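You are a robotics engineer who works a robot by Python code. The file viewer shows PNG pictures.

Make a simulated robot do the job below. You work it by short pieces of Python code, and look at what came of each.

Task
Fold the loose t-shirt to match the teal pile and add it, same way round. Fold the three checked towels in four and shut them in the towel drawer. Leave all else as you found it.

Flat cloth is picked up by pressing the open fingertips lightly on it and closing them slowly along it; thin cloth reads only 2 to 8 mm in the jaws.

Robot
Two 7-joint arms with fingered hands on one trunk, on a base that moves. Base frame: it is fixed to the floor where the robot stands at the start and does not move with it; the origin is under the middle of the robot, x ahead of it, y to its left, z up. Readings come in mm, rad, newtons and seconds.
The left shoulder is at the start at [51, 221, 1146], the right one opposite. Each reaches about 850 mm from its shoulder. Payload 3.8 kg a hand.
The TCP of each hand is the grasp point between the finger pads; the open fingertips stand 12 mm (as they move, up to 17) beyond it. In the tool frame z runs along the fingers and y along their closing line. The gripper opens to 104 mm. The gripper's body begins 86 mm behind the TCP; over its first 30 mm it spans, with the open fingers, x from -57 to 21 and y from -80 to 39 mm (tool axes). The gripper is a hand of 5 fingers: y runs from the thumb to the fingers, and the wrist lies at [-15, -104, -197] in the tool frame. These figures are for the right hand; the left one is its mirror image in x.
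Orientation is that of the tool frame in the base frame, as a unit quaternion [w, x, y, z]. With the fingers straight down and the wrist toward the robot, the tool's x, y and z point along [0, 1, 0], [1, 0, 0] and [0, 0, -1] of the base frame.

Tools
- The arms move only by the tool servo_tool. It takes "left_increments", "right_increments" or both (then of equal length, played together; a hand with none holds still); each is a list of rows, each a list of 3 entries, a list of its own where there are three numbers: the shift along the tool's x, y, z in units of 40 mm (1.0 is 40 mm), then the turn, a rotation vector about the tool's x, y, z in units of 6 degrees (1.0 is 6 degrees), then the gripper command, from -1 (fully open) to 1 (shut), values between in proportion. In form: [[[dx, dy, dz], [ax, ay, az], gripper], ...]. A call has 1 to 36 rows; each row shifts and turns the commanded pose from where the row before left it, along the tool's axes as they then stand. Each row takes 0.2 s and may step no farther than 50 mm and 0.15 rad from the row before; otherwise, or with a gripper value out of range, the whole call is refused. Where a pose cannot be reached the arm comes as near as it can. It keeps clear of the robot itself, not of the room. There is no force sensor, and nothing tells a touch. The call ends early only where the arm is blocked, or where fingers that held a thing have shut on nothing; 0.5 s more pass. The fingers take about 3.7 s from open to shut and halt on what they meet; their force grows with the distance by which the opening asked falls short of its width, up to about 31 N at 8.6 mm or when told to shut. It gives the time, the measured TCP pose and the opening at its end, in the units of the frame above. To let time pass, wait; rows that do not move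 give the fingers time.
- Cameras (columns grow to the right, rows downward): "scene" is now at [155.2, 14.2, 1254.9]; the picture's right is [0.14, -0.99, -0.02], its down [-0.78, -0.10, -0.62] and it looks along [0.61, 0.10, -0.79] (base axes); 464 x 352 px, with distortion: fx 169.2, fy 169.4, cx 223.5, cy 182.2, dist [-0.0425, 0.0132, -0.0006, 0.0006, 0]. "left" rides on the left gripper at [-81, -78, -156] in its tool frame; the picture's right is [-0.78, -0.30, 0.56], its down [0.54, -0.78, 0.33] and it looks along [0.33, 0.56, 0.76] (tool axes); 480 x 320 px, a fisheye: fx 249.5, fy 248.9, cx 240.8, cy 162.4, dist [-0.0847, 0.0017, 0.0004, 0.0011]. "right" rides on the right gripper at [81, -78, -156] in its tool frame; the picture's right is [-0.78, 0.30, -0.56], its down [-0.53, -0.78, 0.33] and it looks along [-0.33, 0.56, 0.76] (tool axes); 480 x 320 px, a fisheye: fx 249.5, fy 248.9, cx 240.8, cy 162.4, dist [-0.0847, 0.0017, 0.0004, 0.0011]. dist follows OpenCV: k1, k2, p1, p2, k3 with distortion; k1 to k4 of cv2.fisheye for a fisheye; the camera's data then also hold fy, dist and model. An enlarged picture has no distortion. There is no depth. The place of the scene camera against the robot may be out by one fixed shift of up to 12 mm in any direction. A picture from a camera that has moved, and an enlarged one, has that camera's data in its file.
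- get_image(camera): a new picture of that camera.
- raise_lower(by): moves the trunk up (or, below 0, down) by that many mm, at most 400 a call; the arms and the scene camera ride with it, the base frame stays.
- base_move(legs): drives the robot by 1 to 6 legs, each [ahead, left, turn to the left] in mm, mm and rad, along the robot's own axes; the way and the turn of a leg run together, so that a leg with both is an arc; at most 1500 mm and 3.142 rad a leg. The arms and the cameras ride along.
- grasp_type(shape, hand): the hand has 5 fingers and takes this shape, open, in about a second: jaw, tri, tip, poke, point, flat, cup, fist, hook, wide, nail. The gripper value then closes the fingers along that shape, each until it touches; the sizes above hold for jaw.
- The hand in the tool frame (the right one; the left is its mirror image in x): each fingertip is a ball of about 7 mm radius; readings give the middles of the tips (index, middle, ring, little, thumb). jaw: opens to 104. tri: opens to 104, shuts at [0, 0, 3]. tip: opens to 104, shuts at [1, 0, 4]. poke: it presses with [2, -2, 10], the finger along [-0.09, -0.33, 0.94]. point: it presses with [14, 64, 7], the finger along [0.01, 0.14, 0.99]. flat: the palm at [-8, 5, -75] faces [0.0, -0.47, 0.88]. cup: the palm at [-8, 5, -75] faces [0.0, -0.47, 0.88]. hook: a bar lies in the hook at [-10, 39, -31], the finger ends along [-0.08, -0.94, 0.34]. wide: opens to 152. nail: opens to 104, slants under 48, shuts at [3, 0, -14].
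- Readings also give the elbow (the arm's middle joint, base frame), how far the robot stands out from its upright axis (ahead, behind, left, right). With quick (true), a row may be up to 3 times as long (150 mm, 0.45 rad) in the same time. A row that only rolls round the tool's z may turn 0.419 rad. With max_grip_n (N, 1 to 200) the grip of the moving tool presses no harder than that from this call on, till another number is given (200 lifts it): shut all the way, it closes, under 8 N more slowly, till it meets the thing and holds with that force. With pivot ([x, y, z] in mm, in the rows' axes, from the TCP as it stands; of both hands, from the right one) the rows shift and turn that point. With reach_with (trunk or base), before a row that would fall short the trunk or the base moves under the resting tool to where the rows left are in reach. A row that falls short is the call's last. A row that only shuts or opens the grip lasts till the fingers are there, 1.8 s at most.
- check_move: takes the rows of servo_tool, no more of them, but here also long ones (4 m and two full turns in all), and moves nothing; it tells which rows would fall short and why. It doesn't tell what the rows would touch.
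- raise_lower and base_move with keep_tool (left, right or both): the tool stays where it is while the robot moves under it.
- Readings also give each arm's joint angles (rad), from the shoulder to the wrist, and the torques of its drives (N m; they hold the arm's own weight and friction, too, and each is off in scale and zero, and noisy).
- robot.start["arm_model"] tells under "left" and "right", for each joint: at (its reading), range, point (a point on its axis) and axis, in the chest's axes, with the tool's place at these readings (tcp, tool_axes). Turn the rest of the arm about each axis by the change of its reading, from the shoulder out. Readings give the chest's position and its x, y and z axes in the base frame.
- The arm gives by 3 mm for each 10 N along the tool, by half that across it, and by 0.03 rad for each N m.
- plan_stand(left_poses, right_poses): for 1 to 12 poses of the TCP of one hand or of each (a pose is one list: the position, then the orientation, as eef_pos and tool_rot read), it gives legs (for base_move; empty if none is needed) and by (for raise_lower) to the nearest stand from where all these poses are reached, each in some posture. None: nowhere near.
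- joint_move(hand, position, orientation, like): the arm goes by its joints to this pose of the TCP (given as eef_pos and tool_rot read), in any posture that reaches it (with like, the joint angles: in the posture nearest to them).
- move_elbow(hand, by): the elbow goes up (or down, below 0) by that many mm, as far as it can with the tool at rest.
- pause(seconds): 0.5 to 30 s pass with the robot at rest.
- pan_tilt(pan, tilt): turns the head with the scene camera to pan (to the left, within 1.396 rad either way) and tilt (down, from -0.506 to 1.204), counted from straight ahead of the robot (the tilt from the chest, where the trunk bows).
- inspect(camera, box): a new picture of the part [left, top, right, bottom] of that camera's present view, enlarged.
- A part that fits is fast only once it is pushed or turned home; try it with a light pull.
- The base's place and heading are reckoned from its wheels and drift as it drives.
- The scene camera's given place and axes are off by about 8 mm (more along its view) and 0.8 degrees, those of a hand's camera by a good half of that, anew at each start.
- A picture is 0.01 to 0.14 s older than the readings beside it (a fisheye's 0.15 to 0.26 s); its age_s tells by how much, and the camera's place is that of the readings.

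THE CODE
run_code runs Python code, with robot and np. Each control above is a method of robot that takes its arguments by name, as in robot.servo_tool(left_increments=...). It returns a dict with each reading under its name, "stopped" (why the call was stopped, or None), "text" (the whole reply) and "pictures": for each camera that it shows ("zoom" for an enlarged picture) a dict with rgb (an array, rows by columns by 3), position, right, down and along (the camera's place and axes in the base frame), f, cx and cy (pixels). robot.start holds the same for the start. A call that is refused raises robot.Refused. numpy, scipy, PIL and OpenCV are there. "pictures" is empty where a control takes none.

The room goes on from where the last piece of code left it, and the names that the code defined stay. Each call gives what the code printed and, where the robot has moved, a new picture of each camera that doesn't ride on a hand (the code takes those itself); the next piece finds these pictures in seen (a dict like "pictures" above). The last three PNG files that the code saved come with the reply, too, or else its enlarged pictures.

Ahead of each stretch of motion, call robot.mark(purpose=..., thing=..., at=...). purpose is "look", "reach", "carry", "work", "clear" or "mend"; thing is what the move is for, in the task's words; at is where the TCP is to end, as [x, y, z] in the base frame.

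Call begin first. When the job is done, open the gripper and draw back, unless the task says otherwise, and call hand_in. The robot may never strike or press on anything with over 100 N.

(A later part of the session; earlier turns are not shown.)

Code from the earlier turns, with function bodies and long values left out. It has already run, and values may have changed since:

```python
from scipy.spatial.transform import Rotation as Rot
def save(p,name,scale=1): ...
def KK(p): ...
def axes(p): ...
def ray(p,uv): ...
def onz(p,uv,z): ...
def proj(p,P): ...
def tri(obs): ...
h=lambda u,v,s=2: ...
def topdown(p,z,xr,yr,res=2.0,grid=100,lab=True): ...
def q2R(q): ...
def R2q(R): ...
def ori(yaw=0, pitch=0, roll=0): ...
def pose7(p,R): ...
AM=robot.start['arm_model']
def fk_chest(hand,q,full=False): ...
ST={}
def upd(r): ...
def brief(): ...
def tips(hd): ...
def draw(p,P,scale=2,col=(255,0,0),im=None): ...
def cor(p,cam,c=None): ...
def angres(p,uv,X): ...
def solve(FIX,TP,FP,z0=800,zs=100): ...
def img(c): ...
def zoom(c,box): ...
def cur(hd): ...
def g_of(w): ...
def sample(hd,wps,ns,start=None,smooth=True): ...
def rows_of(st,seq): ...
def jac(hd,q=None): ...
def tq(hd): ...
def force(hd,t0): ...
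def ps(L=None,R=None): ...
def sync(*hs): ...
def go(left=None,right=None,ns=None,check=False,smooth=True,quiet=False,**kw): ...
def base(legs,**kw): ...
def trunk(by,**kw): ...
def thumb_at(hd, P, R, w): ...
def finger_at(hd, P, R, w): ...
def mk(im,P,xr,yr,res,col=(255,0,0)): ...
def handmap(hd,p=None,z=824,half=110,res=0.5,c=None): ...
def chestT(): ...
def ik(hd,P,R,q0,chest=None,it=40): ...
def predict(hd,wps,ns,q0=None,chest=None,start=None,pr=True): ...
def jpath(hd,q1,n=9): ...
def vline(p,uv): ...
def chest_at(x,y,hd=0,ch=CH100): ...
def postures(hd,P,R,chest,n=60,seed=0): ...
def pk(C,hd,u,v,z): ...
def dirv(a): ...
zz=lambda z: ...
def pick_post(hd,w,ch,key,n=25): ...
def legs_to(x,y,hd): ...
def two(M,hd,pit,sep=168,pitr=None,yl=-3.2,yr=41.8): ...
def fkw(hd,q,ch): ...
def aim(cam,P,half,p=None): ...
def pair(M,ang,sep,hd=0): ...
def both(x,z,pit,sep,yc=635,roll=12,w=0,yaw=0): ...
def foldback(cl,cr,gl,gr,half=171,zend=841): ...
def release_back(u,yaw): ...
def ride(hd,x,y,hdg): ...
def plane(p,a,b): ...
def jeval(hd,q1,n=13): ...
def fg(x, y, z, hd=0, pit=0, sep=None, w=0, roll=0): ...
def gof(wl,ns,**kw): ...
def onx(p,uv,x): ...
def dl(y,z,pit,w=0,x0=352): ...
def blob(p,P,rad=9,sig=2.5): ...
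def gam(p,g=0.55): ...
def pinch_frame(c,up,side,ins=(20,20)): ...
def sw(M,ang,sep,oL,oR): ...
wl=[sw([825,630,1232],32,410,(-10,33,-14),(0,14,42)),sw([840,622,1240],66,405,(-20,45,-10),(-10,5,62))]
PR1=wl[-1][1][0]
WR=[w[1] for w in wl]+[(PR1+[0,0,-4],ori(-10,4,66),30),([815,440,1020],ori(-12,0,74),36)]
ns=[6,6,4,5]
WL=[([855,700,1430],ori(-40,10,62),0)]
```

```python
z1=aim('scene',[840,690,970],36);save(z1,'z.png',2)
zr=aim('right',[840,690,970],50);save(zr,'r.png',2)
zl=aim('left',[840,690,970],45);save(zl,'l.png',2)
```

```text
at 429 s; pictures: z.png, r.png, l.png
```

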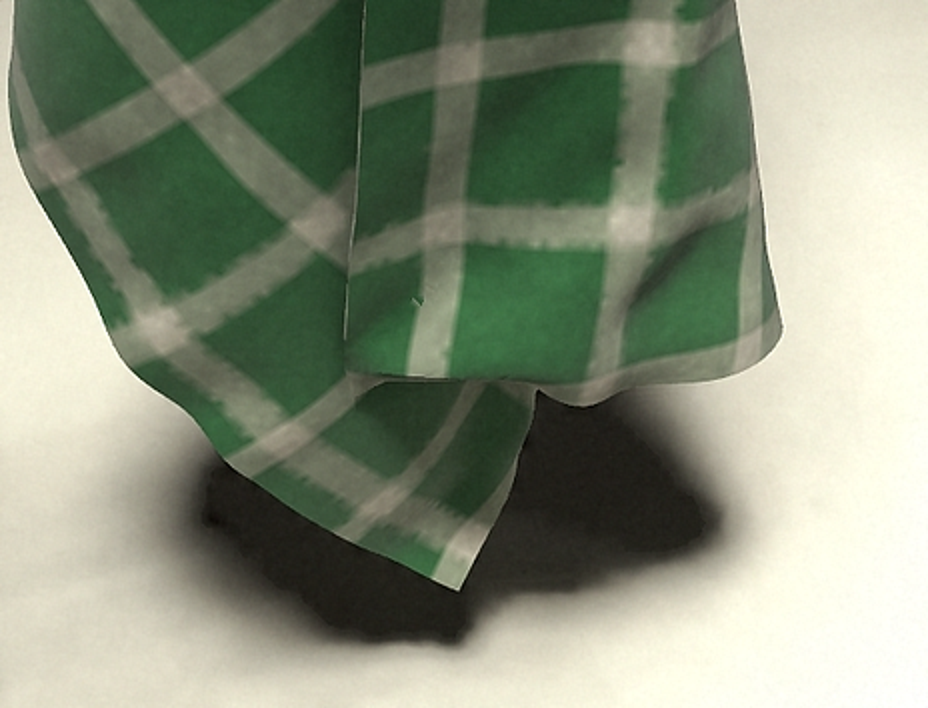

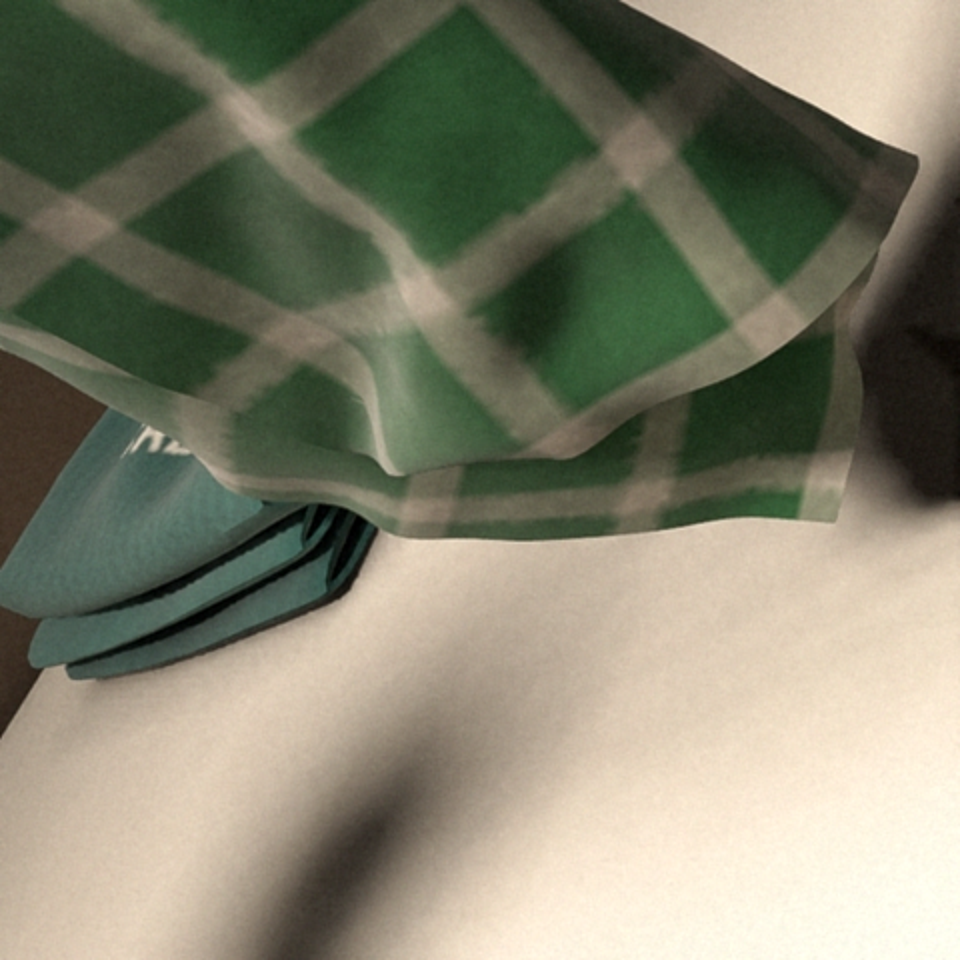

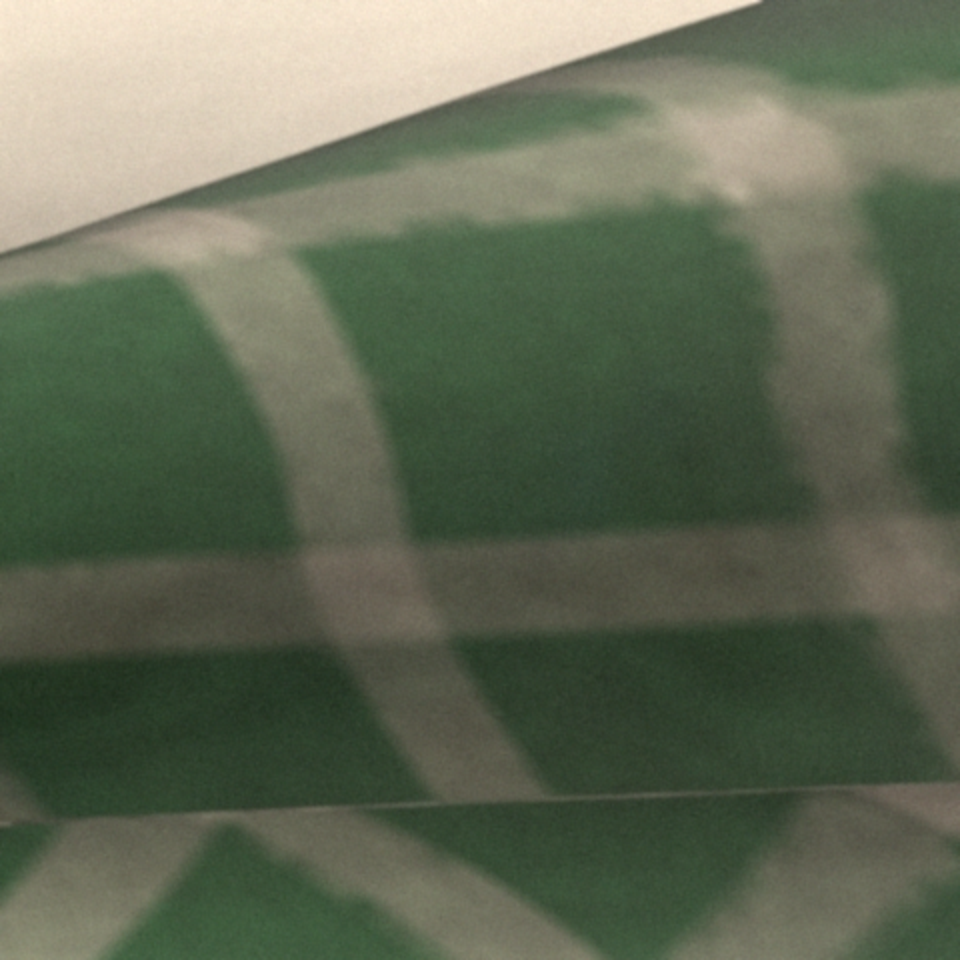

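```python
WL=[([825,695,1428],ori(-90,22,46),0),([795,690,1425],ori(-140,32,32),0)]
WR=[([850,450,1010],ori(12,0,72),36),([900,480,1000],ori(38,0,72),36)];ns=[9,9]
predict('left',WL,ns);predict('right',WR+[([810,660,985],ori(45,0,72),36)],ns+[5])
if go(left=WL,right=WR,ns=ns,check=True):
    go(left=WL,right=WR,ns=ns)
    robot.pause(seconds=1.5)
    z1=aim('scene',[800,690,1030],70);save(z1,'z.png',2)
    pr=img('right');save(pr,'r.png',2);save(img('left'),'l.png',2)
```

```text
left [ 825.  695. 1428.] e 0 0.00 elb [ 636.  968. 1225.] wr [ 693.  847. 1526.] [ 1.9   0.43 -0.51  1.5   1.44 -1.46 -0.6 ]
left [ 795.  690. 1425.] e 0 0.00 elb [ 618.  876. 1311.] wr [ 875.  877. 1518.] [ 2.22  0.11 -0.55  0.29  2.22 -2.01 -1.34]
right [ 850.  450. 1010.] e 0 0.00 elb [477. 227. 949.] wr [ 788.  240. 1057.] [ 0.48  0.71 -0.04  1.68  1.83 -1.18  0.38]
right [ 900.  480. 1000.] e 0 0.00 elb [ 610.  300. 1017.] wr [ 936.  264. 1047.] [ 1.1   0.44 -0.34  0.84  1.87 -1.67 -0.04]
right [810. 660. 985.] e 0 0.00 elb [574. 340. 946.] wr [ 872.  450. 1032.] [ 0.82  0.31 -0.46  1.4   1.78 -1.39  0.21]
max step 8 mm 0.113 rad; every row is in reach
left at [ 795.5  691.  1425.7] err [0.5 1.  0.7] ang 0.006 w 1.9
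right at [901.2 479.7 998.9] err [ 1.2 -0.3 -1.1] ang 0.005 w 36.7
at 436 s; pictures: scene, z.png, r.png, l.png
```

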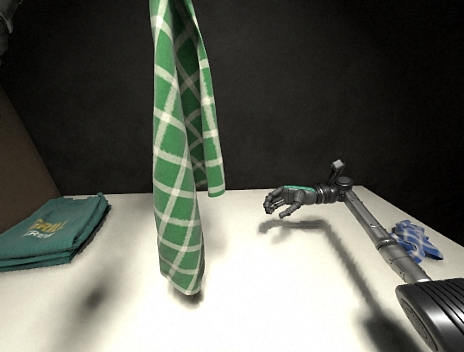

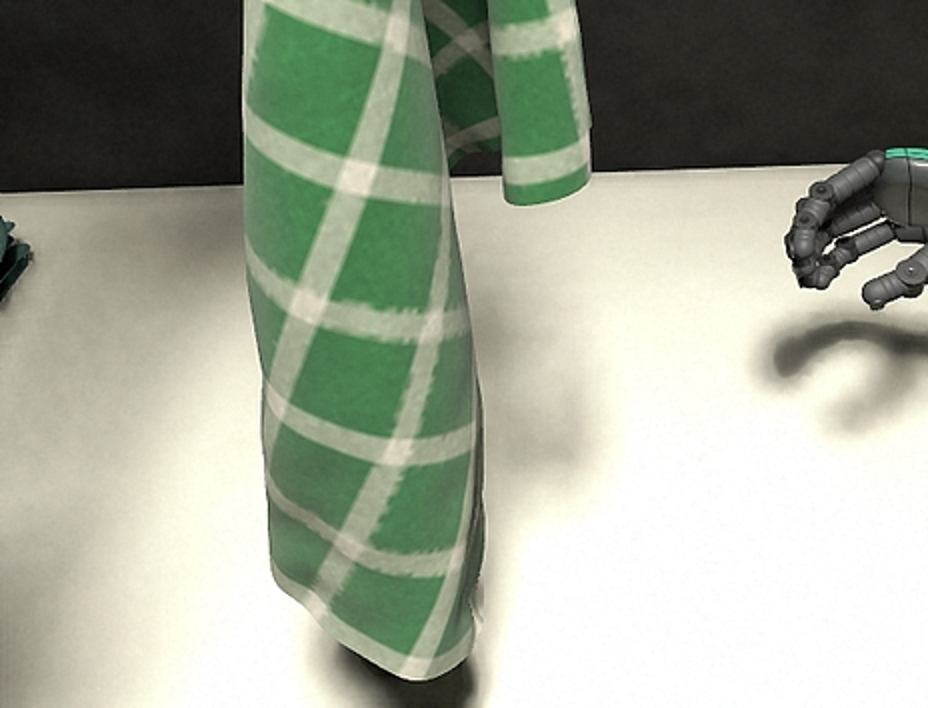

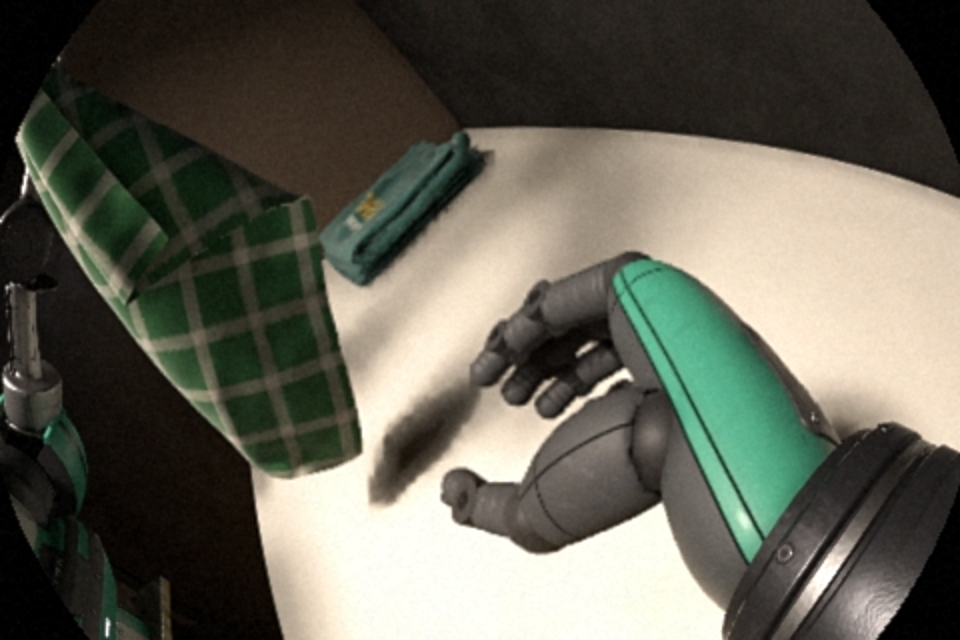

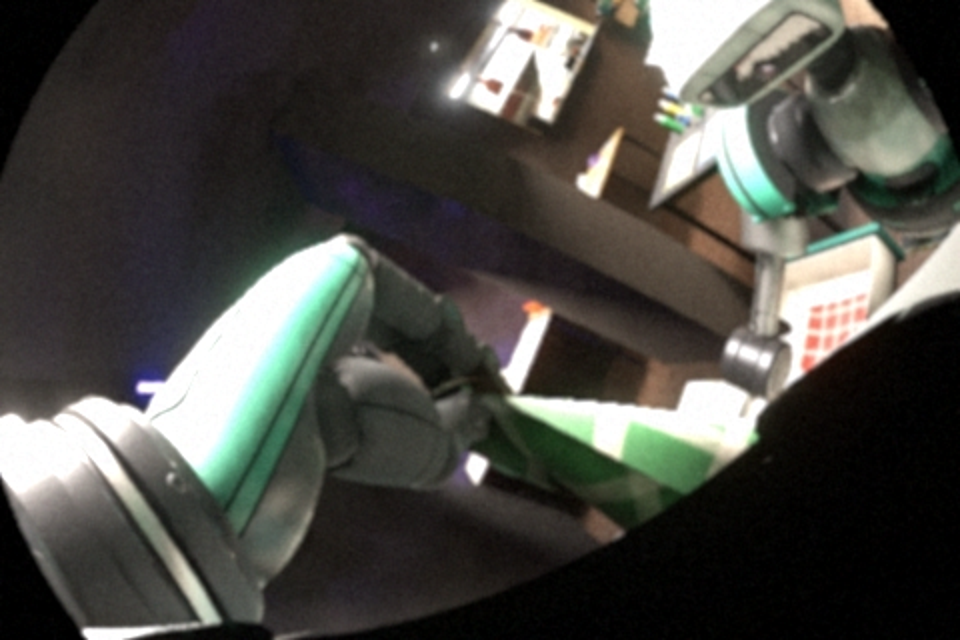

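```python
for last in [(70,15,-72),(80,10,-80),(60,25,-60),(75,30,-75)]:
  for P in ([880,740,1425],[860,780,1420]):
    WL=[([840,700,1428],ori(-70,40,12),0),([860,720,1428],ori(0,42,-25),0),(P,ori(*last),0)]
    q=predict('left',WL,[10,10,10],pr=False);q2,e,a,pts=ik('left',P,ori(*last),q);print(last,P,round(e),round(a,2),q2.round(2),pts[3].round(),pts[5].round())
for y in (-55,-70,-85):
    WR=[([840,470,1010],ori(0,0,72),36),([770,540,1010],ori(y*0.6,0,72),36),([780,650,1005],ori(y,0,72),36),([870,680,990],ori(y,0,72),36)]
    print(y);predict('right',WR,[8,8,8,4])
```

```text
(70, 15, -72) [880, 740, 1425] 0 0.0 [ 1.96  0.41 -0.93  1.77  0.3  -1.92  2.08] [ 639.  954. 1235.] [ 661.  700. 1443.]
(70, 15, -72) [860, 780, 1420] 0 0.0 [ 1.93  0.54 -0.88  1.9   0.35 -1.93  2.06] [ 626.  990. 1225.] [ 641.  740. 1438.]
(80, 10, -80) [880, 740, 1425] 0 0.0 [ 1.94  0.34 -0.97  1.74  0.12 -2.01  2.24] [ 646.  934. 1231.] [ 668.  670. 1426.]
(80, 10, -80) [860, 780, 1420] 0 0.0 [ 2.02  0.54 -1.05  1.88  0.3  -2.01  2.33] [ 622.  986. 1244.] [ 648.  710. 1421.]
(60, 25, -60) [880, 740, 1425] 0 0.0 [ 2.02  0.46 -0.95  1.75  0.43 -1.84  1.83] [ 629.  967. 1247.] [ 660.  716. 1459.]
(60, 25, -60) [860, 780, 1420] 0 0.0 [ 1.98  0.59 -0.89  1.87  0.49 -1.86  1.81] [ 616. 1002. 1236.] [ 640.  756. 1454.]
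(75, 30, -75) [880, 740, 1425] 0 0.0 [ 1.94  0.44 -1.02  1.84  0.09 -1.86  1.96] [ 639.  961. 1225.] [ 664.  685. 1405.]
(75, 30, -75) [860, 780, 1420] 0 0.0 [ 1.9   0.58 -0.97  1.98  0.14 -1.87  1.94] [ 625.  997. 1215.] [ 644.  725. 1400.]
-55
right [ 840.  470. 1010.] e 0 0.00 elb [433. 216. 943.] wr [ 736.  278. 1057.] [ 0.28  0.76  0.01  1.95  1.64 -0.9   0.62]
right [ 770.  540. 1010.] e 24 0.03 elb [356. 269. 895.] wr [ 601.  432. 1043.] [-0.05  0.55 -0.19  2.51  0.19 -0.83  1.73]
right [ 780.  650. 1005.] e 0 0.00 elb [355. 458. 859.] wr [ 563.  625. 1052.] [-0.   -0.07 -0.8   2.34 -0.96 -1.17  1.95]
right [870. 680. 990.] e 0 0.00 elb [421. 492. 869.] wr [ 653.  655. 1037.] [ 0.22 -0.2  -0.66  2.01 -0.87 -1.07  1.98]
-70
right [ 840.  470. 1010.] e 0 0.00 elb [433. 216. 943.] wr [ 736.  278. 1057.] [ 0.28  0.76  0.01  1.95  1.64 -0.9   0.62]
right [ 770.  540. 1010.] e 33 0.02 elb [346. 333. 869.] wr [ 592.  473. 1037.] [-0.06  0.32 -0.3   2.51 -0.17 -0.92  1.76]
right [ 780.  650. 1005.] e 0 0.00 elb [304. 551. 897.] wr [ 564.  682. 1052.] [-0.21 -0.4  -0.84  2.18 -1.46 -1.07  2.08]
right [870. 680. 990.] e 0 0.00 elb [410. 547. 888.] wr [ 654.  712. 1037.] [ 0.19 -0.4  -0.69  1.85 -1.28 -1.17  2.18]
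-85
right [ 840.  470. 1010.] e 0 0.00 elb [433. 216. 943.] wr [ 736.  278. 1057.] [ 0.28  0.76  0.01  1.95  1.64 -0.9   0.62]
right [ 770.  540. 1010.] e 29 0.03 elb [312. 433. 862.] wr [ 577.  516. 1040.] [-0.17 -0.02 -0.41  2.51 -0.53 -0.93  1.67]
right [ 780.  650. 1005.] e 0 0.00 elb [362. 552. 889.] wr [ 579.  737. 1052.] [ 0.02 -0.4  -0.89  1.97 -1.6  -1.45  2.28]
right [870. 680. 990.] e 0 0.00 elb [462. 550. 902.] wr [ 669.  767. 1037.] [ 0.4  -0.4  -0.78  1.62 -1.36 -1.53  2.41]
at 436 s; pictures: none, as the robot has not moved
```

```python
WL=[([840,700,1428],ori(-70,40,12),0),([865,710,1430],ori(0,42,-25),0),([885,720,1432],ori(72,24,-72),0)]
WR=[([870,470,1010],ori(8,0,70),38),([835,500,1015],ori(-22,0,66),38),([800,550,1020],ori(-48,0,64),38)];ns=[10,11,11]
predict('left',WL,ns);predict('right',WR,ns)
if go(left=WL,right=WR,ns=ns,check=True):
    go(left=WL,right=WR,ns=ns)
    robot.pause(seconds=2.0)
    z1=aim('scene',[870,700,1030],60);save(z1,'z.png',2)
    pr=img('right');save(pr,'r.png',2);brief()
```

```text
left [ 840.  700. 1428.] e 0 0.00 elb [ 628.  988. 1221.] wr [ 745.  885. 1511.] [ 1.89  0.51 -0.58  1.37  1.66 -1.31 -0.23]
left [ 865.  710. 1430.] e 0 0.00 elb [ 613. 1008. 1234.] wr [ 672.  807. 1488.] [ 1.97  0.61 -0.79  1.7   0.97 -1.35  0.96]
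left [ 885.  720. 1432.] e 0 0.00 elb [ 642.  938. 1242.] wr [ 667.  671. 1432.] [ 1.99  0.36 -1.    1.73  0.18 -1.89  2.  ]
right [ 870.  470. 1010.] e 0 0.00 elb [486. 231. 950.] wr [ 793.  267. 1063.] [ 0.52  0.7  -0.1   1.71  1.72 -1.08  0.46]
right [ 835.  500. 1015.] e 0 0.00 elb [413. 225. 930.] wr [ 668.  366. 1082.] [ 0.18  0.72 -0.05  2.31  0.77 -0.87  1.41]
right [ 800.  550. 1020.] e 8 0.00 elb [430. 329. 874.] wr [ 600.  508. 1092.] [ 0.25  0.35 -0.48  2.51 -0.26 -1.39  1.84]
max step 6 mm 0.106 rad; right hand would fall short: row 29, 30, 31, 32 (row 29: joint 4 at its end (1 is at the shoulder); short by 4.0 mm and 0.017 rad; the last pose is in reach with the trunk moved by 50.0 mm; with reach_with the robot looks for a place from which the rows are in reach)
at 436 s; pictures: scene
```

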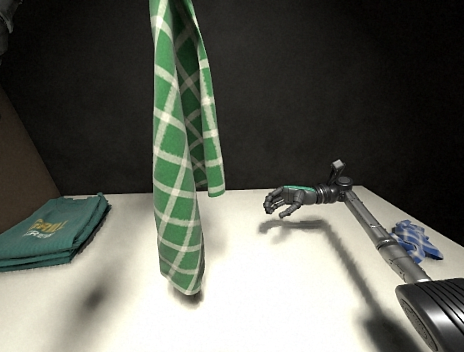

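```python
WL[-1]=([905,725,1432],ori(72,24,-72),0)
WR=[([875,475,1010],ori(8,0,70),38),([850,505,1012],ori(-20,0,66),38),([830,560,1015],ori(-42,0,64),38)]
predict('right',WR,ns)
if go(left=WL,right=WR,ns=ns,check=True):
    go(left=WL,right=WR,ns=ns)
    robot.pause(seconds=2.0)
    z1=aim('scene',[890,700,1030],60);save(z1,'z.png',2)
    pr=img('right');save(pr,'r.png',2);brief()
```

```text
right [ 875.  475. 1010.] e 0 0.00 elb [491. 234. 950.] wr [ 798.  272. 1063.] [ 0.54  0.69 -0.12  1.69  1.71 -1.08  0.47]
right [ 850.  505. 1012.] e 0 0.00 elb [428. 227. 931.] wr [ 688.  366. 1079.] [ 0.25  0.72 -0.1   2.24  0.82 -0.85  1.35]
right [ 830.  560. 1015.] e 0 0.00 elb [440. 324. 878.] wr [ 629.  493. 1088.] [ 0.28  0.36 -0.41  2.43 -0.08 -1.27  1.76]
max step 6 mm 0.106 rad; every row is in reach
left at [ 906.2  725.5 1433.1] err [1.2 0.5 1.1] ang 0.004 w 1.9
right at [ 831.   559.5 1013.5] err [ 1.  -0.5 -1.5] ang 0.004 w 38.6
left [ 906.2  725.5 1433.1] ypr [ 72.2  24.  -72.2] w 1.9 elb [635.9, 945.9, 1252.0] q [2.037, 0.391, -1.08, 1.67, 0.243, -1.819, 2.051]
right [ 831.   559.5 1013.5] ypr [-41.8   0.1  64. ] w 38.6 elb [437.9, 326.1, 876.9] q [0.272, 0.353, -0.403, 2.428, -0.082, -1.265, 1.744]
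t 443.5 base [325.0, 638.4, 0.001] chest [335.3, 637.5, 1154.1] [0.9903, -0.0008, -0.1389] trunk [-227.0, 230.0] out [600.0, 350.0, 380.0, 370.0]
at 446 s; pictures: scene, z.png, r.png
```

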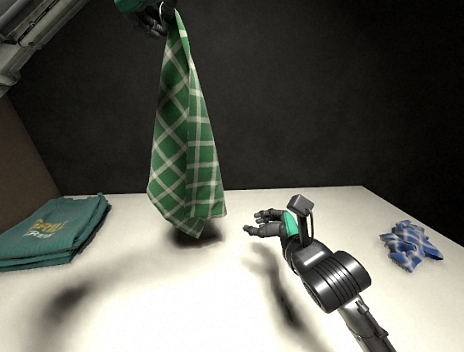

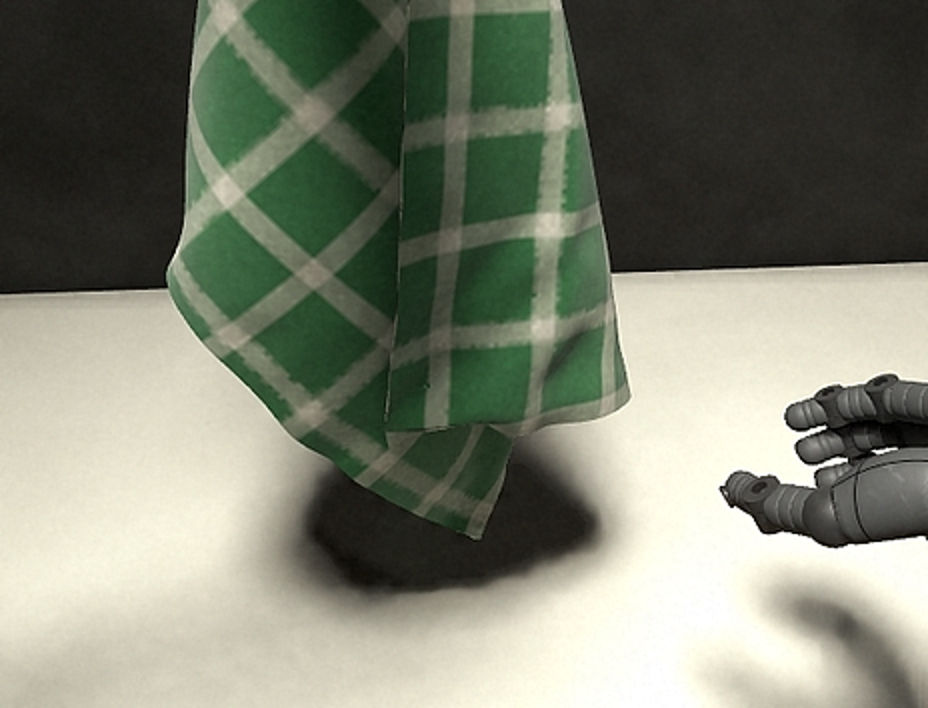

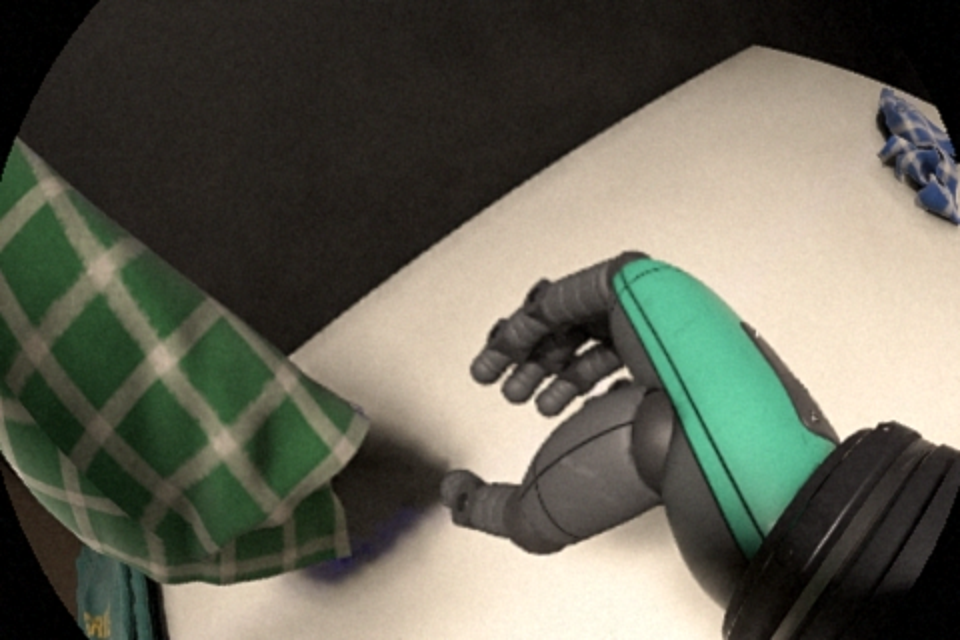

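```python
def twist(R,hd='left',a=45):
    s=-1 if hd=='left' else 1
    b=R@np.array([s*np.sin(np.radians(a)),0,np.cos(np.radians(a))]);d=np.array([0,0,-1.])
    ax=np.cross(b,d);an=np.arctan2(np.linalg.norm(ax),b@d)
    y=Rot.from_rotvec(ax/(np.linalg.norm(ax)+1e-9)*an).as_matrix()@R[:,1]
    return np.degrees(np.arctan2(y[1],y[0])),np.degrees(an)
for o in [(-25,48,-8),(-40,10,62),(-140,32,32),(72,24,-72)]:
    print(o,[np.round(twist(ori(*o),a=a)) for a in (0,20,45)])
# search left postures for the largest twist
cp,C=chestT();rg=np.array(AM['left']['range']);rng=np.random.default_rng(0);best=[]
q0=np.array(ST['left_joint angles'])
from scipy.optimize import minimize
def f(q,P):
    p,r,pts,ax=fk_chest('left',q,True);p=C@p+cp;R=C@r;t,an=twist(R,a=35)
    if t<-60: t+=360
    return -t+0.02*np.sum((p-P)**2)+max(0,an-85)**2*0.1
for P in ([850,720,1430],[800,700,1420],[880,800,1430]):
    r=minimize(f,q0,args=(np.array(P,float),),bounds=[(a+.05,b-.05) for a,b in rg],method='L-BFGS-B')
    p,rr,pts,ax=fk_chest('left',r.x,True);print(P,(C@p+cp).round(),np.round(twist(C@rr,a=35)),r.x.round(2),(pts@C.T+cp)[[3,5]].round().tolist())
z1=aim('scene',[885,725,990],24);save(z1,'z.png',2);zr=aim('right',[885,725,990],45);save(zr,'r.png',2);save(img('left'),'l.png',2)
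```

```text
(-25, 48, -8) [array([-29.,  49.]), array([-38.,  54.]), array([-50.,  66.])]
(-40, 10, 62) [array([-34.,  62.]), array([-36.,  43.]), array([-39.,  20.])]
(-140, 32, 32) [array([-131.,   44.]), array([-137.,   34.]), array([-144.,   34.])]
(72, 24, -72) [array([54., 74.]), array([47., 92.]), array([ 34., 115.])]
[850, 720, 1430] [ 833.  711. 1427.] [-60.  94.] [ 1.72  0.77 -1.11  2.19  2.81  0.97  2.95] [[604.0, 1042.0, 1164.0], [659.0, 743.0, 1290.0]]
[800, 700, 1420] [ 788.  715. 1385.] [-60. 102.] [ 2.19  0.88 -1.67  2.39  2.81  1.25  2.95] [[562.0, 1064.0, 1242.0], [616.0, 740.0, 1244.0]]
[880, 800, 1430] [ 888.  802. 1432.] [-179.   85.] [ 2.11  0.39 -1.07  0.26  2.81 -1.96  2.95] [[627.0, 945.0, 1271.0], [911.0, 1024.0, 1419.0]]
at 449 s; pictures: z.png, r.png, l.png
```

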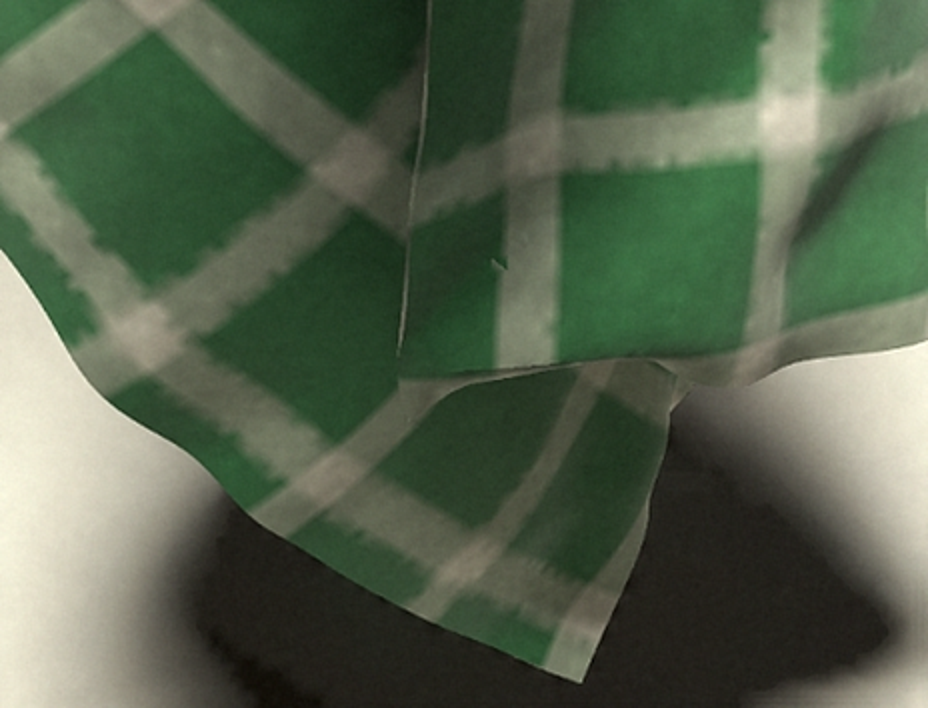

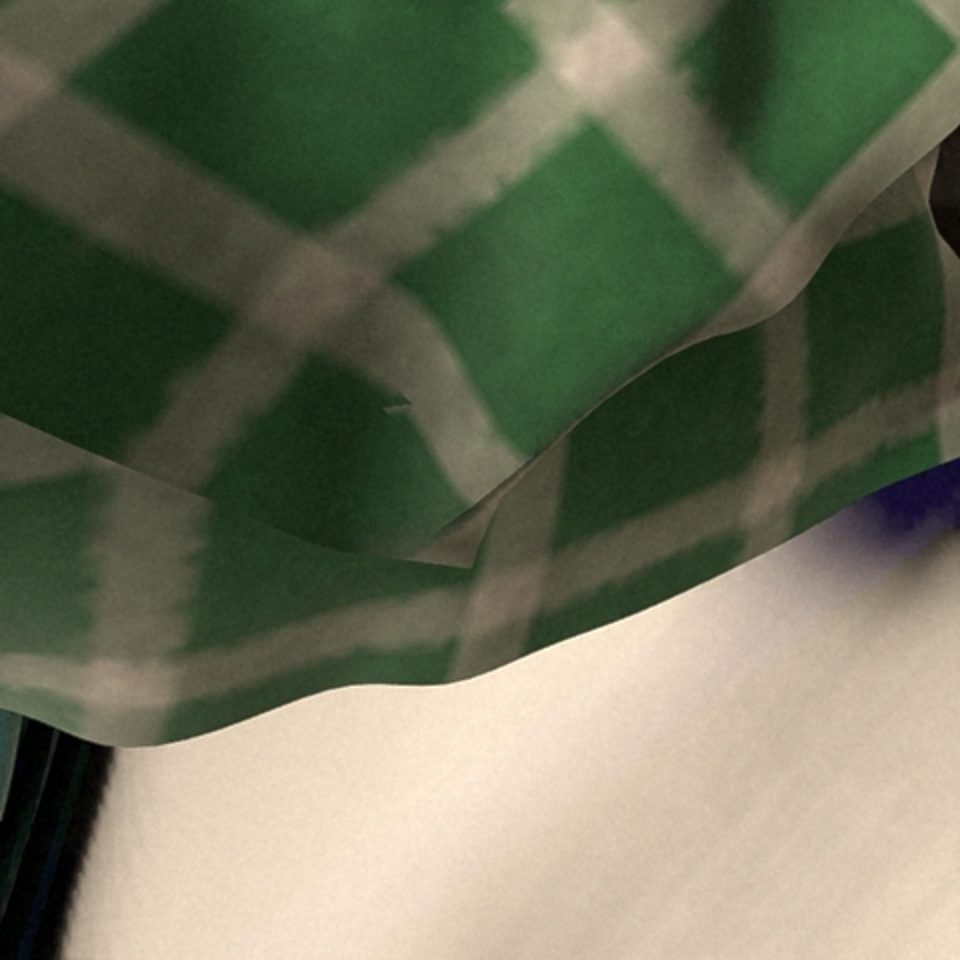

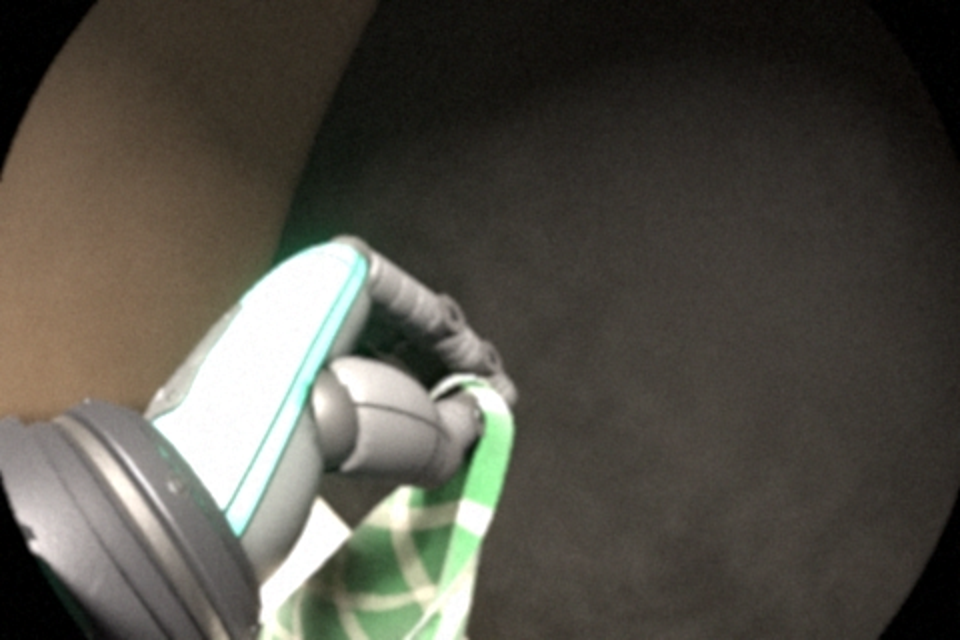

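```python
pts={'flap cross1':((530,150),(310,285)),'speck':((497,265),(395,408)),'edge@stripe':((412,205),(158,478)),'stripe bottom':((525,365),(505,480)),'flap cross2':((790,120),(600,62)),'stripe2 bottom':((762,355),(778,275)),
'wall a':((148,340),(130,690)),'wall b':((335,475),(505,595)),'wall c':((465,560),(770,480)),'tip?':((405,385),(472,566))}
for k,(a,b) in pts.items(): print(k,tri([(z1,h(*a)),(zr,h(*b))]))
```

```text
flap cross1 (array([ 859.618,  705.269, 1059.079]), [0.4, 0.4])
speck (array([ 852.128,  711.815, 1038.804]), [0.0, 0.0])
edge@stripe (array([ 841.98 ,  723.223, 1059.646]), [0.1, 0.1])
stripe bottom (array([ 843.03 ,  706.813, 1023.275]), [0.1, 0.1])
flap cross2 (array([ 869.832,  659.304, 1056.94 ]), [0.5, 0.5])
stripe2 bottom (array([ 855.172,  665.108, 1014.936]), [0.2, 0.2])
wall a (array([ 848.039,  775.083, 1025.992]), [0.1, 0.1])
wall b (array([855.23 , 747.346, 987.781]), [0.3, 0.3])
wall c (array([877.481, 729.989, 945.346]), [0.9, 0.9])
tip? (array([ 847.867,  729.955, 1011.144]), [3.1, 3.1])
at 449 s; pictures: none, as the robot has not moved
```

```python
sh=np.array([50,-100,0.])
WL=[(np.array([905,725,1432])+sh,ori(74,26,-72),0)]
Pp=np.array([856,714,1037.])+sh;Rp=ori(-98,0,78)
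WR=[(Pp-65*Rp[:,2],Rp,30)]
predict('left',WL,[12])
for yy in (-90,-98,-108):
    o=postures('right',Pp,ori(yy,0,78),chestT(),n=25);print(yy,[(x[0][5].round(2),x[1][3].round().tolist()) for x in o[::max(1,len(o)//5)]])
print(go(left=WL+WL,right=WR+[(Pp,Rp,30)],ns=[12,4],check=True))
```

```text
left [ 955.  625. 1432.] e 0 0.00 elb [ 641.  841. 1270.] wr [ 738.  568. 1428.] [ 2.1   0.03 -1.2   1.22  0.15 -1.71  2.11]
-90 [(np.float64(-1.52), [496.0, 525.0, 905.0]), (np.float64(-1.43), [478.0, 546.0, 906.0]), (np.float64(-1.42), [477.0, 546.0, 906.0]), (np.float64(-1.88), [578.0, 443.0, 939.0]), (np.float64(-2.0), [608.0, 419.0, 971.0]), (np.float64(-1.83), [642.0, 463.0, 1260.0])]
-98 [(np.float64(-1.62), [505.0, 547.0, 921.0]), (np.float64(-1.65), [513.0, 538.0, 921.0]), (np.float64(-1.61), [505.0, 547.0, 921.0]), (np.float64(-1.92), [571.0, 481.0, 941.0]), (np.float64(-2.01), [591.0, 464.0, 956.0]), (np.float64(-1.81), [629.0, 504.0, 1266.0])]
-108 [(np.float64(-1.85), [542.0, 548.0, 947.0]), (np.float64(-1.85), [542.0, 548.0, 947.0]), (np.float64(-1.86), [543.0, 547.0, 947.0]), (np.float64(-1.96), [565.0, 525.0, 954.0]), (np.float64(-2.0), [642.0, 510.0, 1227.0]), (np.float64(-1.82), [615.0, 545.0, 1257.0])]
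max step 21 mm 0.084 rad; every row is in reach
True
at 449 s; pictures: scene
```

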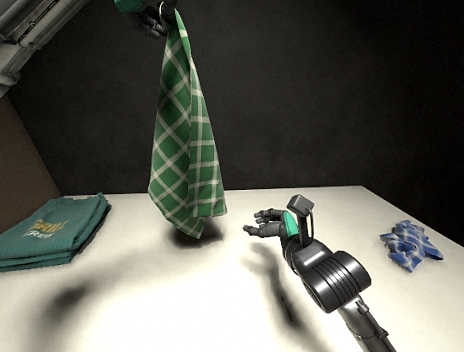

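```python
robot.mark(purpose='reach',thing='green checked towel corner',at=Pp.round().tolist())
go(left=WL,right=WR,ns=[12])
robot.pause(seconds=1.5);brief()
z1=aim('scene',Pp,30);save(z1,'z.png',2);zr=aim('right',Pp,70);save(zr,'r.png',2)
```

```text
left at [ 955.6  625.8 1432.8] err [0.6 0.8 0.8] ang 0.007 w 1.9
right at [ 844.2  622.9 1048.8] err [ 1.2  0.1 -1.7] ang 0.006 w 27.6
left [ 955.6  625.8 1432.8] ypr [ 74.3  26.  -72.4] w 1.9 elb [639.7, 841.1, 1272.1] q [2.112, 0.035, -1.21, 1.213, 0.157, -1.71, 2.119]
right [ 844.2  622.9 1048.8] ypr [-97.9   0.2  78.2] w 27.6 elb [544.9, 488.0, 920.0] q [0.723, -0.164, -0.976, 1.719, -1.194, -2.009, 2.459]
t 452.5 base [325.0, 638.4, 0.001] chest [335.5, 637.7, 1153.5] [0.9902, -0.0008, -0.1396] trunk [-227.0, 230.0] out [650.0, 350.0, 360.0, 360.0]
at 454 s; pictures: scene, z.png, r.png
```

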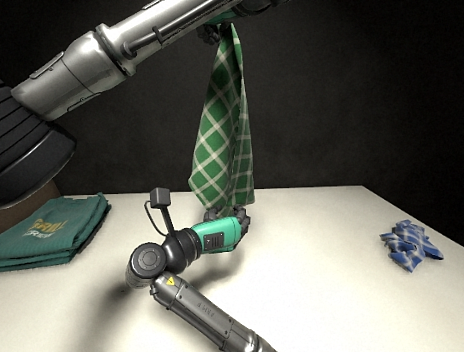

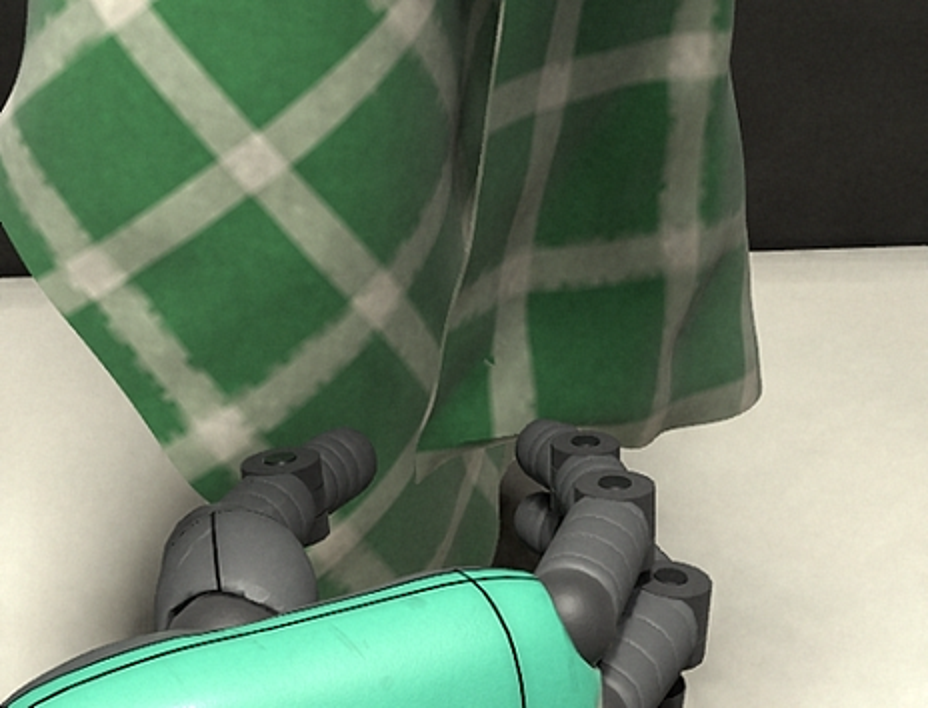

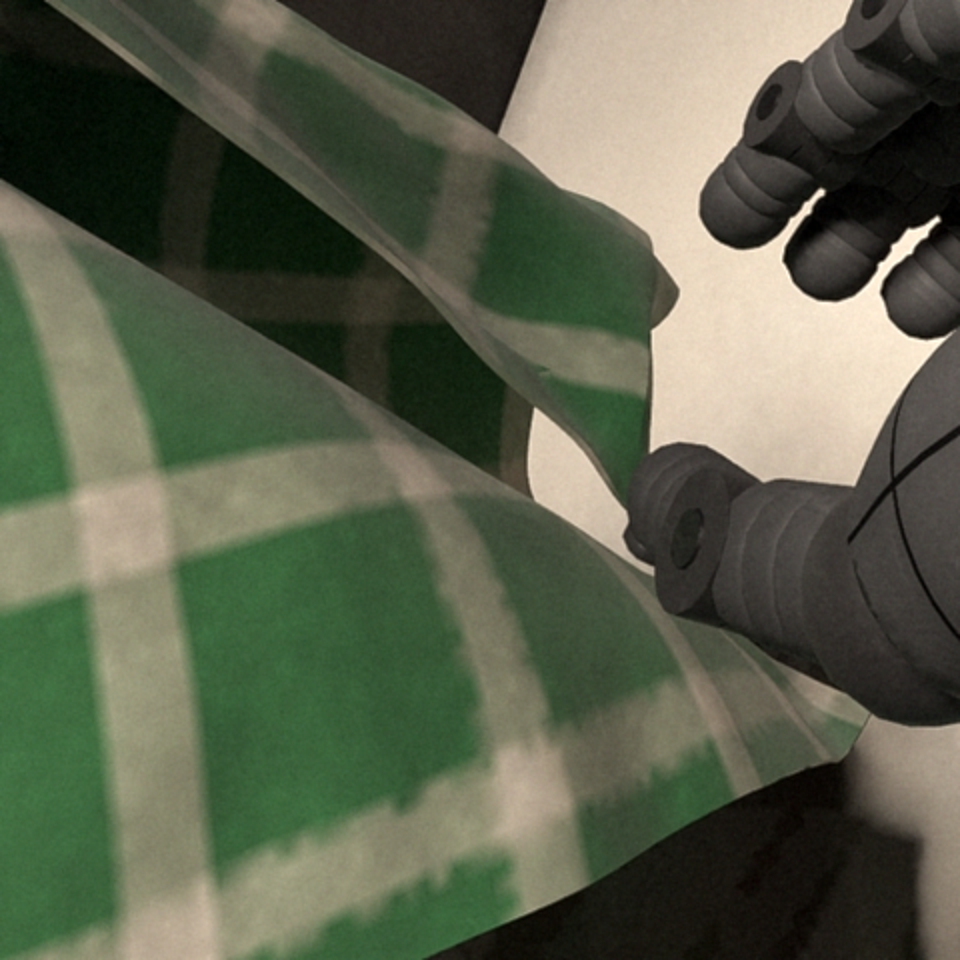

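```python
pts={'flap cross1':((517,275),(435,290)),'speck':((489,362),(538,372)),'stripe bottom':((514,438),(648,368)),'flap cross2':((680,245),(478,140)),'edge@stripe':((452,316),(395,255)),
'wall x1':((378,298),(415,470)),'wall x2':((256,160),(122,530)),'wall x3':((225,440),(535,782)),'corner':((415,460),(640,520))}
for k,(a,b) in pts.items(): print(k,tri([(z1,h(*a)),(zr,h(*b))]))
print(tips('right'))
```

```text
flap cross1 (array([ 913.38 ,  601.903, 1057.97 ]), [1.4, 1.4])
speck (array([ 905.437,  608.59 , 1037.662]), [1.1, 1.1])
stripe bottom (array([ 893.211,  602.812, 1023.775]), [1.3, 1.3])
flap cross2 (array([ 930.022,  559.142, 1054.638]), [0.1, 0.1])
edge@stripe (array([ 871.281,  621.745, 1080.73 ]), [8.3, 8.3])
wall x1 (array([ 903.906,  635.775, 1055.953]), [0.0, 0.0])
wall x2 (array([ 900.55 ,  663.536, 1095.081]), [0.3, 0.3])
wall x3 (array([ 887.255,  672.401, 1028.221]), [1.2, 1.2])
corner (array([ 895.519,  626.768, 1015.298]), [0.8, 0.8])
[[ 846.818  600.046 1053.829]
 [ 843.307  600.864 1037.108]
 [ 836.516  600.328 1022.362]
 [ 820.473  600.477 1009.754]
 [ 850.403  645.156 1047.853]]
at 454 s; pictures: none, as the robot has not moved
```

```python
Pp=np.array([906,606.5,1039.])
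WR=[([872,613,1044],Rp,28),(Pp,Rp,27),(Pp+[0,-2,0],Rp,0),(Pp+[0,-2,0],Rp,0)]
if go(right=WR,ns=[3,4,5,2],check=True):
    go(right=WR[:2],ns=[3,4])
    z1=aim('scene',Pp,24);save(z1,'z.png',2);zr=aim('right',Pp,60);save(zr,'r.png',2)
```

```text
max step 11 mm 0.000 rad; every row is in reach
right at [ 907.4  606.4 1037. ] err [ 1.4 -0.1 -2. ] ang 0.003 w 25.9
at 457 s; pictures: scene, z.png, r.png
```

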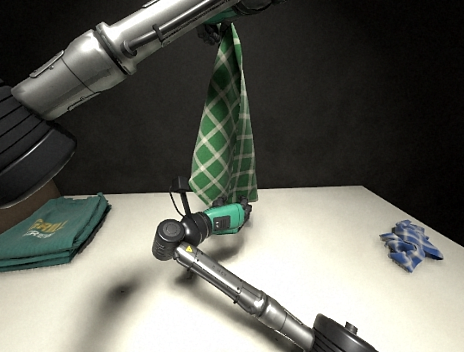

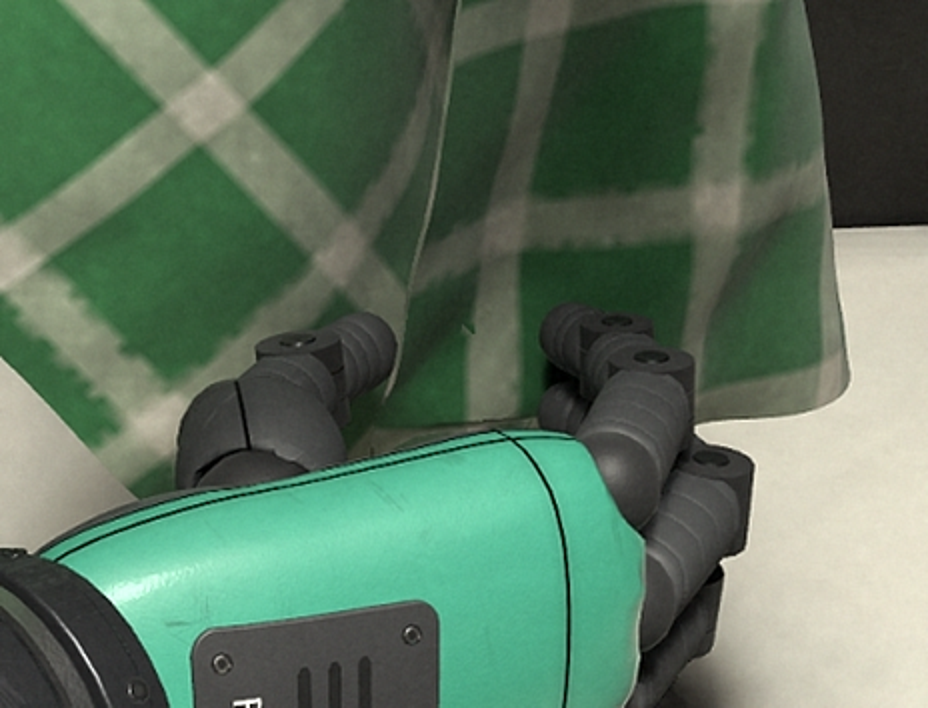

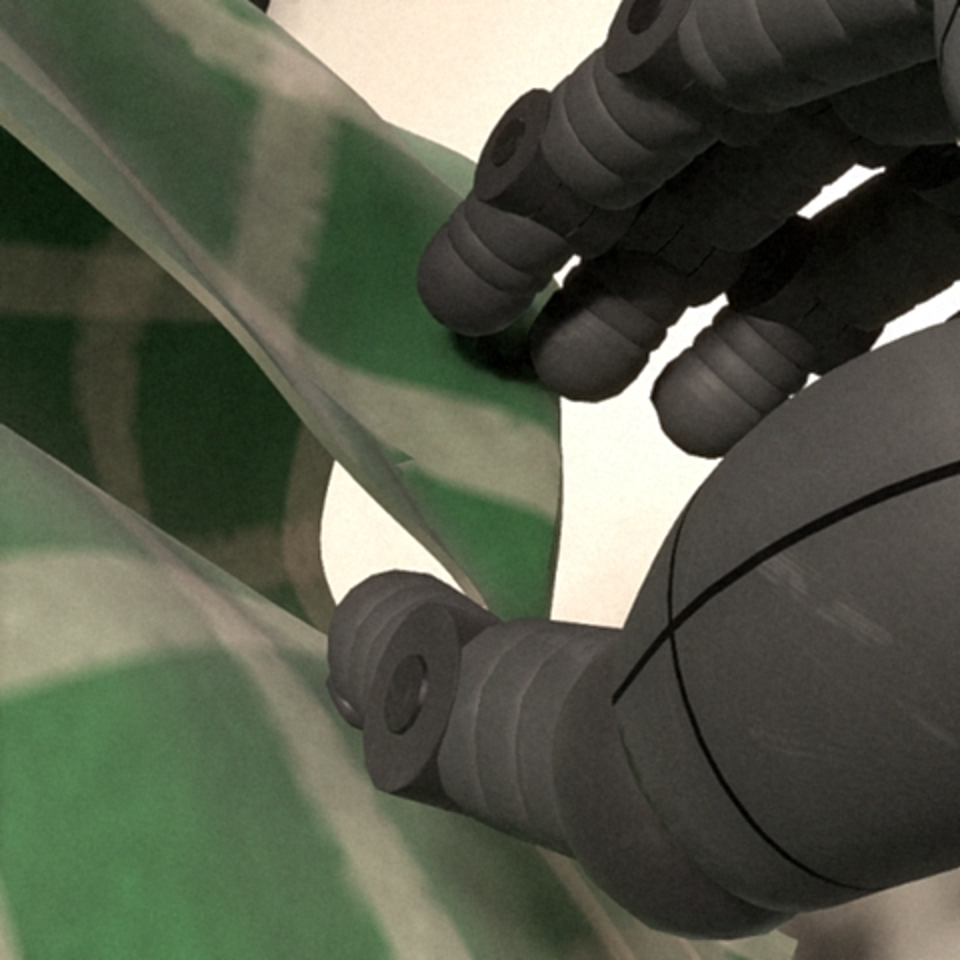

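```python
pts={'speck':((468,328),(403,461)),'cross1':((503,227),(272,318)),'stripe bottom':((497,420),(558,475)),'wall x1':((345,252),(232,625)),'index':((568,335),(472,280)),'thumb':((368,345),(392,632))}
for k,(a,b) in pts.items(): print(k,tri([(z1,h(*a)),(zr,h(*b))]))
# edge line: intersect scene rays of edge points with the plane of the edge seen by the hand camera
n,d=plane(zr,h(250,372),h(480,600))
for uv in [(412,280),(403,335),(390,385)]:
    o=np.array(z1['position']);v=np.array(ray(z1,h(*uv))).reshape(-1)[-3:];print('edge',(o+v*(d-n@o)/(n@v)).round(1))
print(tips('right'))
```

```text
speck (array([ 918.011,  605.868, 1038.008]), [0.5, 0.5])
cross1 (array([ 920.714,  599.364, 1059.344]), [0.1, 0.1])
stripe bottom (array([ 910.906,  599.789, 1020.654]), [0.9, 0.9])
wall x1 (array([ 920.936,  631.136, 1053.028]), [0.8, 0.8])
index (array([ 909.642,  586.496, 1041.663]), [0.7, 0.7])
thumb (array([ 913.759,  626.213, 1037.114]), [0.7, 0.7])
edge [ 906.6  618.2 1055.9]
edge [ 907.3  619.7 1042.7]
edge [ 906.5  622.2 1031.4]
[[ 909.506  584.411 1042.012]
 [ 906.164  585.332 1025.771]
 [ 899.188  586.362 1010.806]
 [ 883.236  585.222  997.772]
 [ 913.379  628.078 1036.21 ]]
at 457 s; pictures: none, as the robot has not moved
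```

```python
Pp=np.array([915,601.5,1040.])
go(right=[(Pp+[-2,1,0],Rp,16),(Pp,Rp,0),(Pp,Rp,0)],ns=[3,3,2])
z1=aim('scene',Pp,24);save(z1,'z.png',2);zr=aim('right',Pp,60);save(zr,'r.png',2)
```

```text
right at [ 916.5  601.2 1038.3] err [ 1.5 -0.3 -1.7] ang 0.002 w 1.9
at 460 s; pictures: scene, z.png, r.png
```

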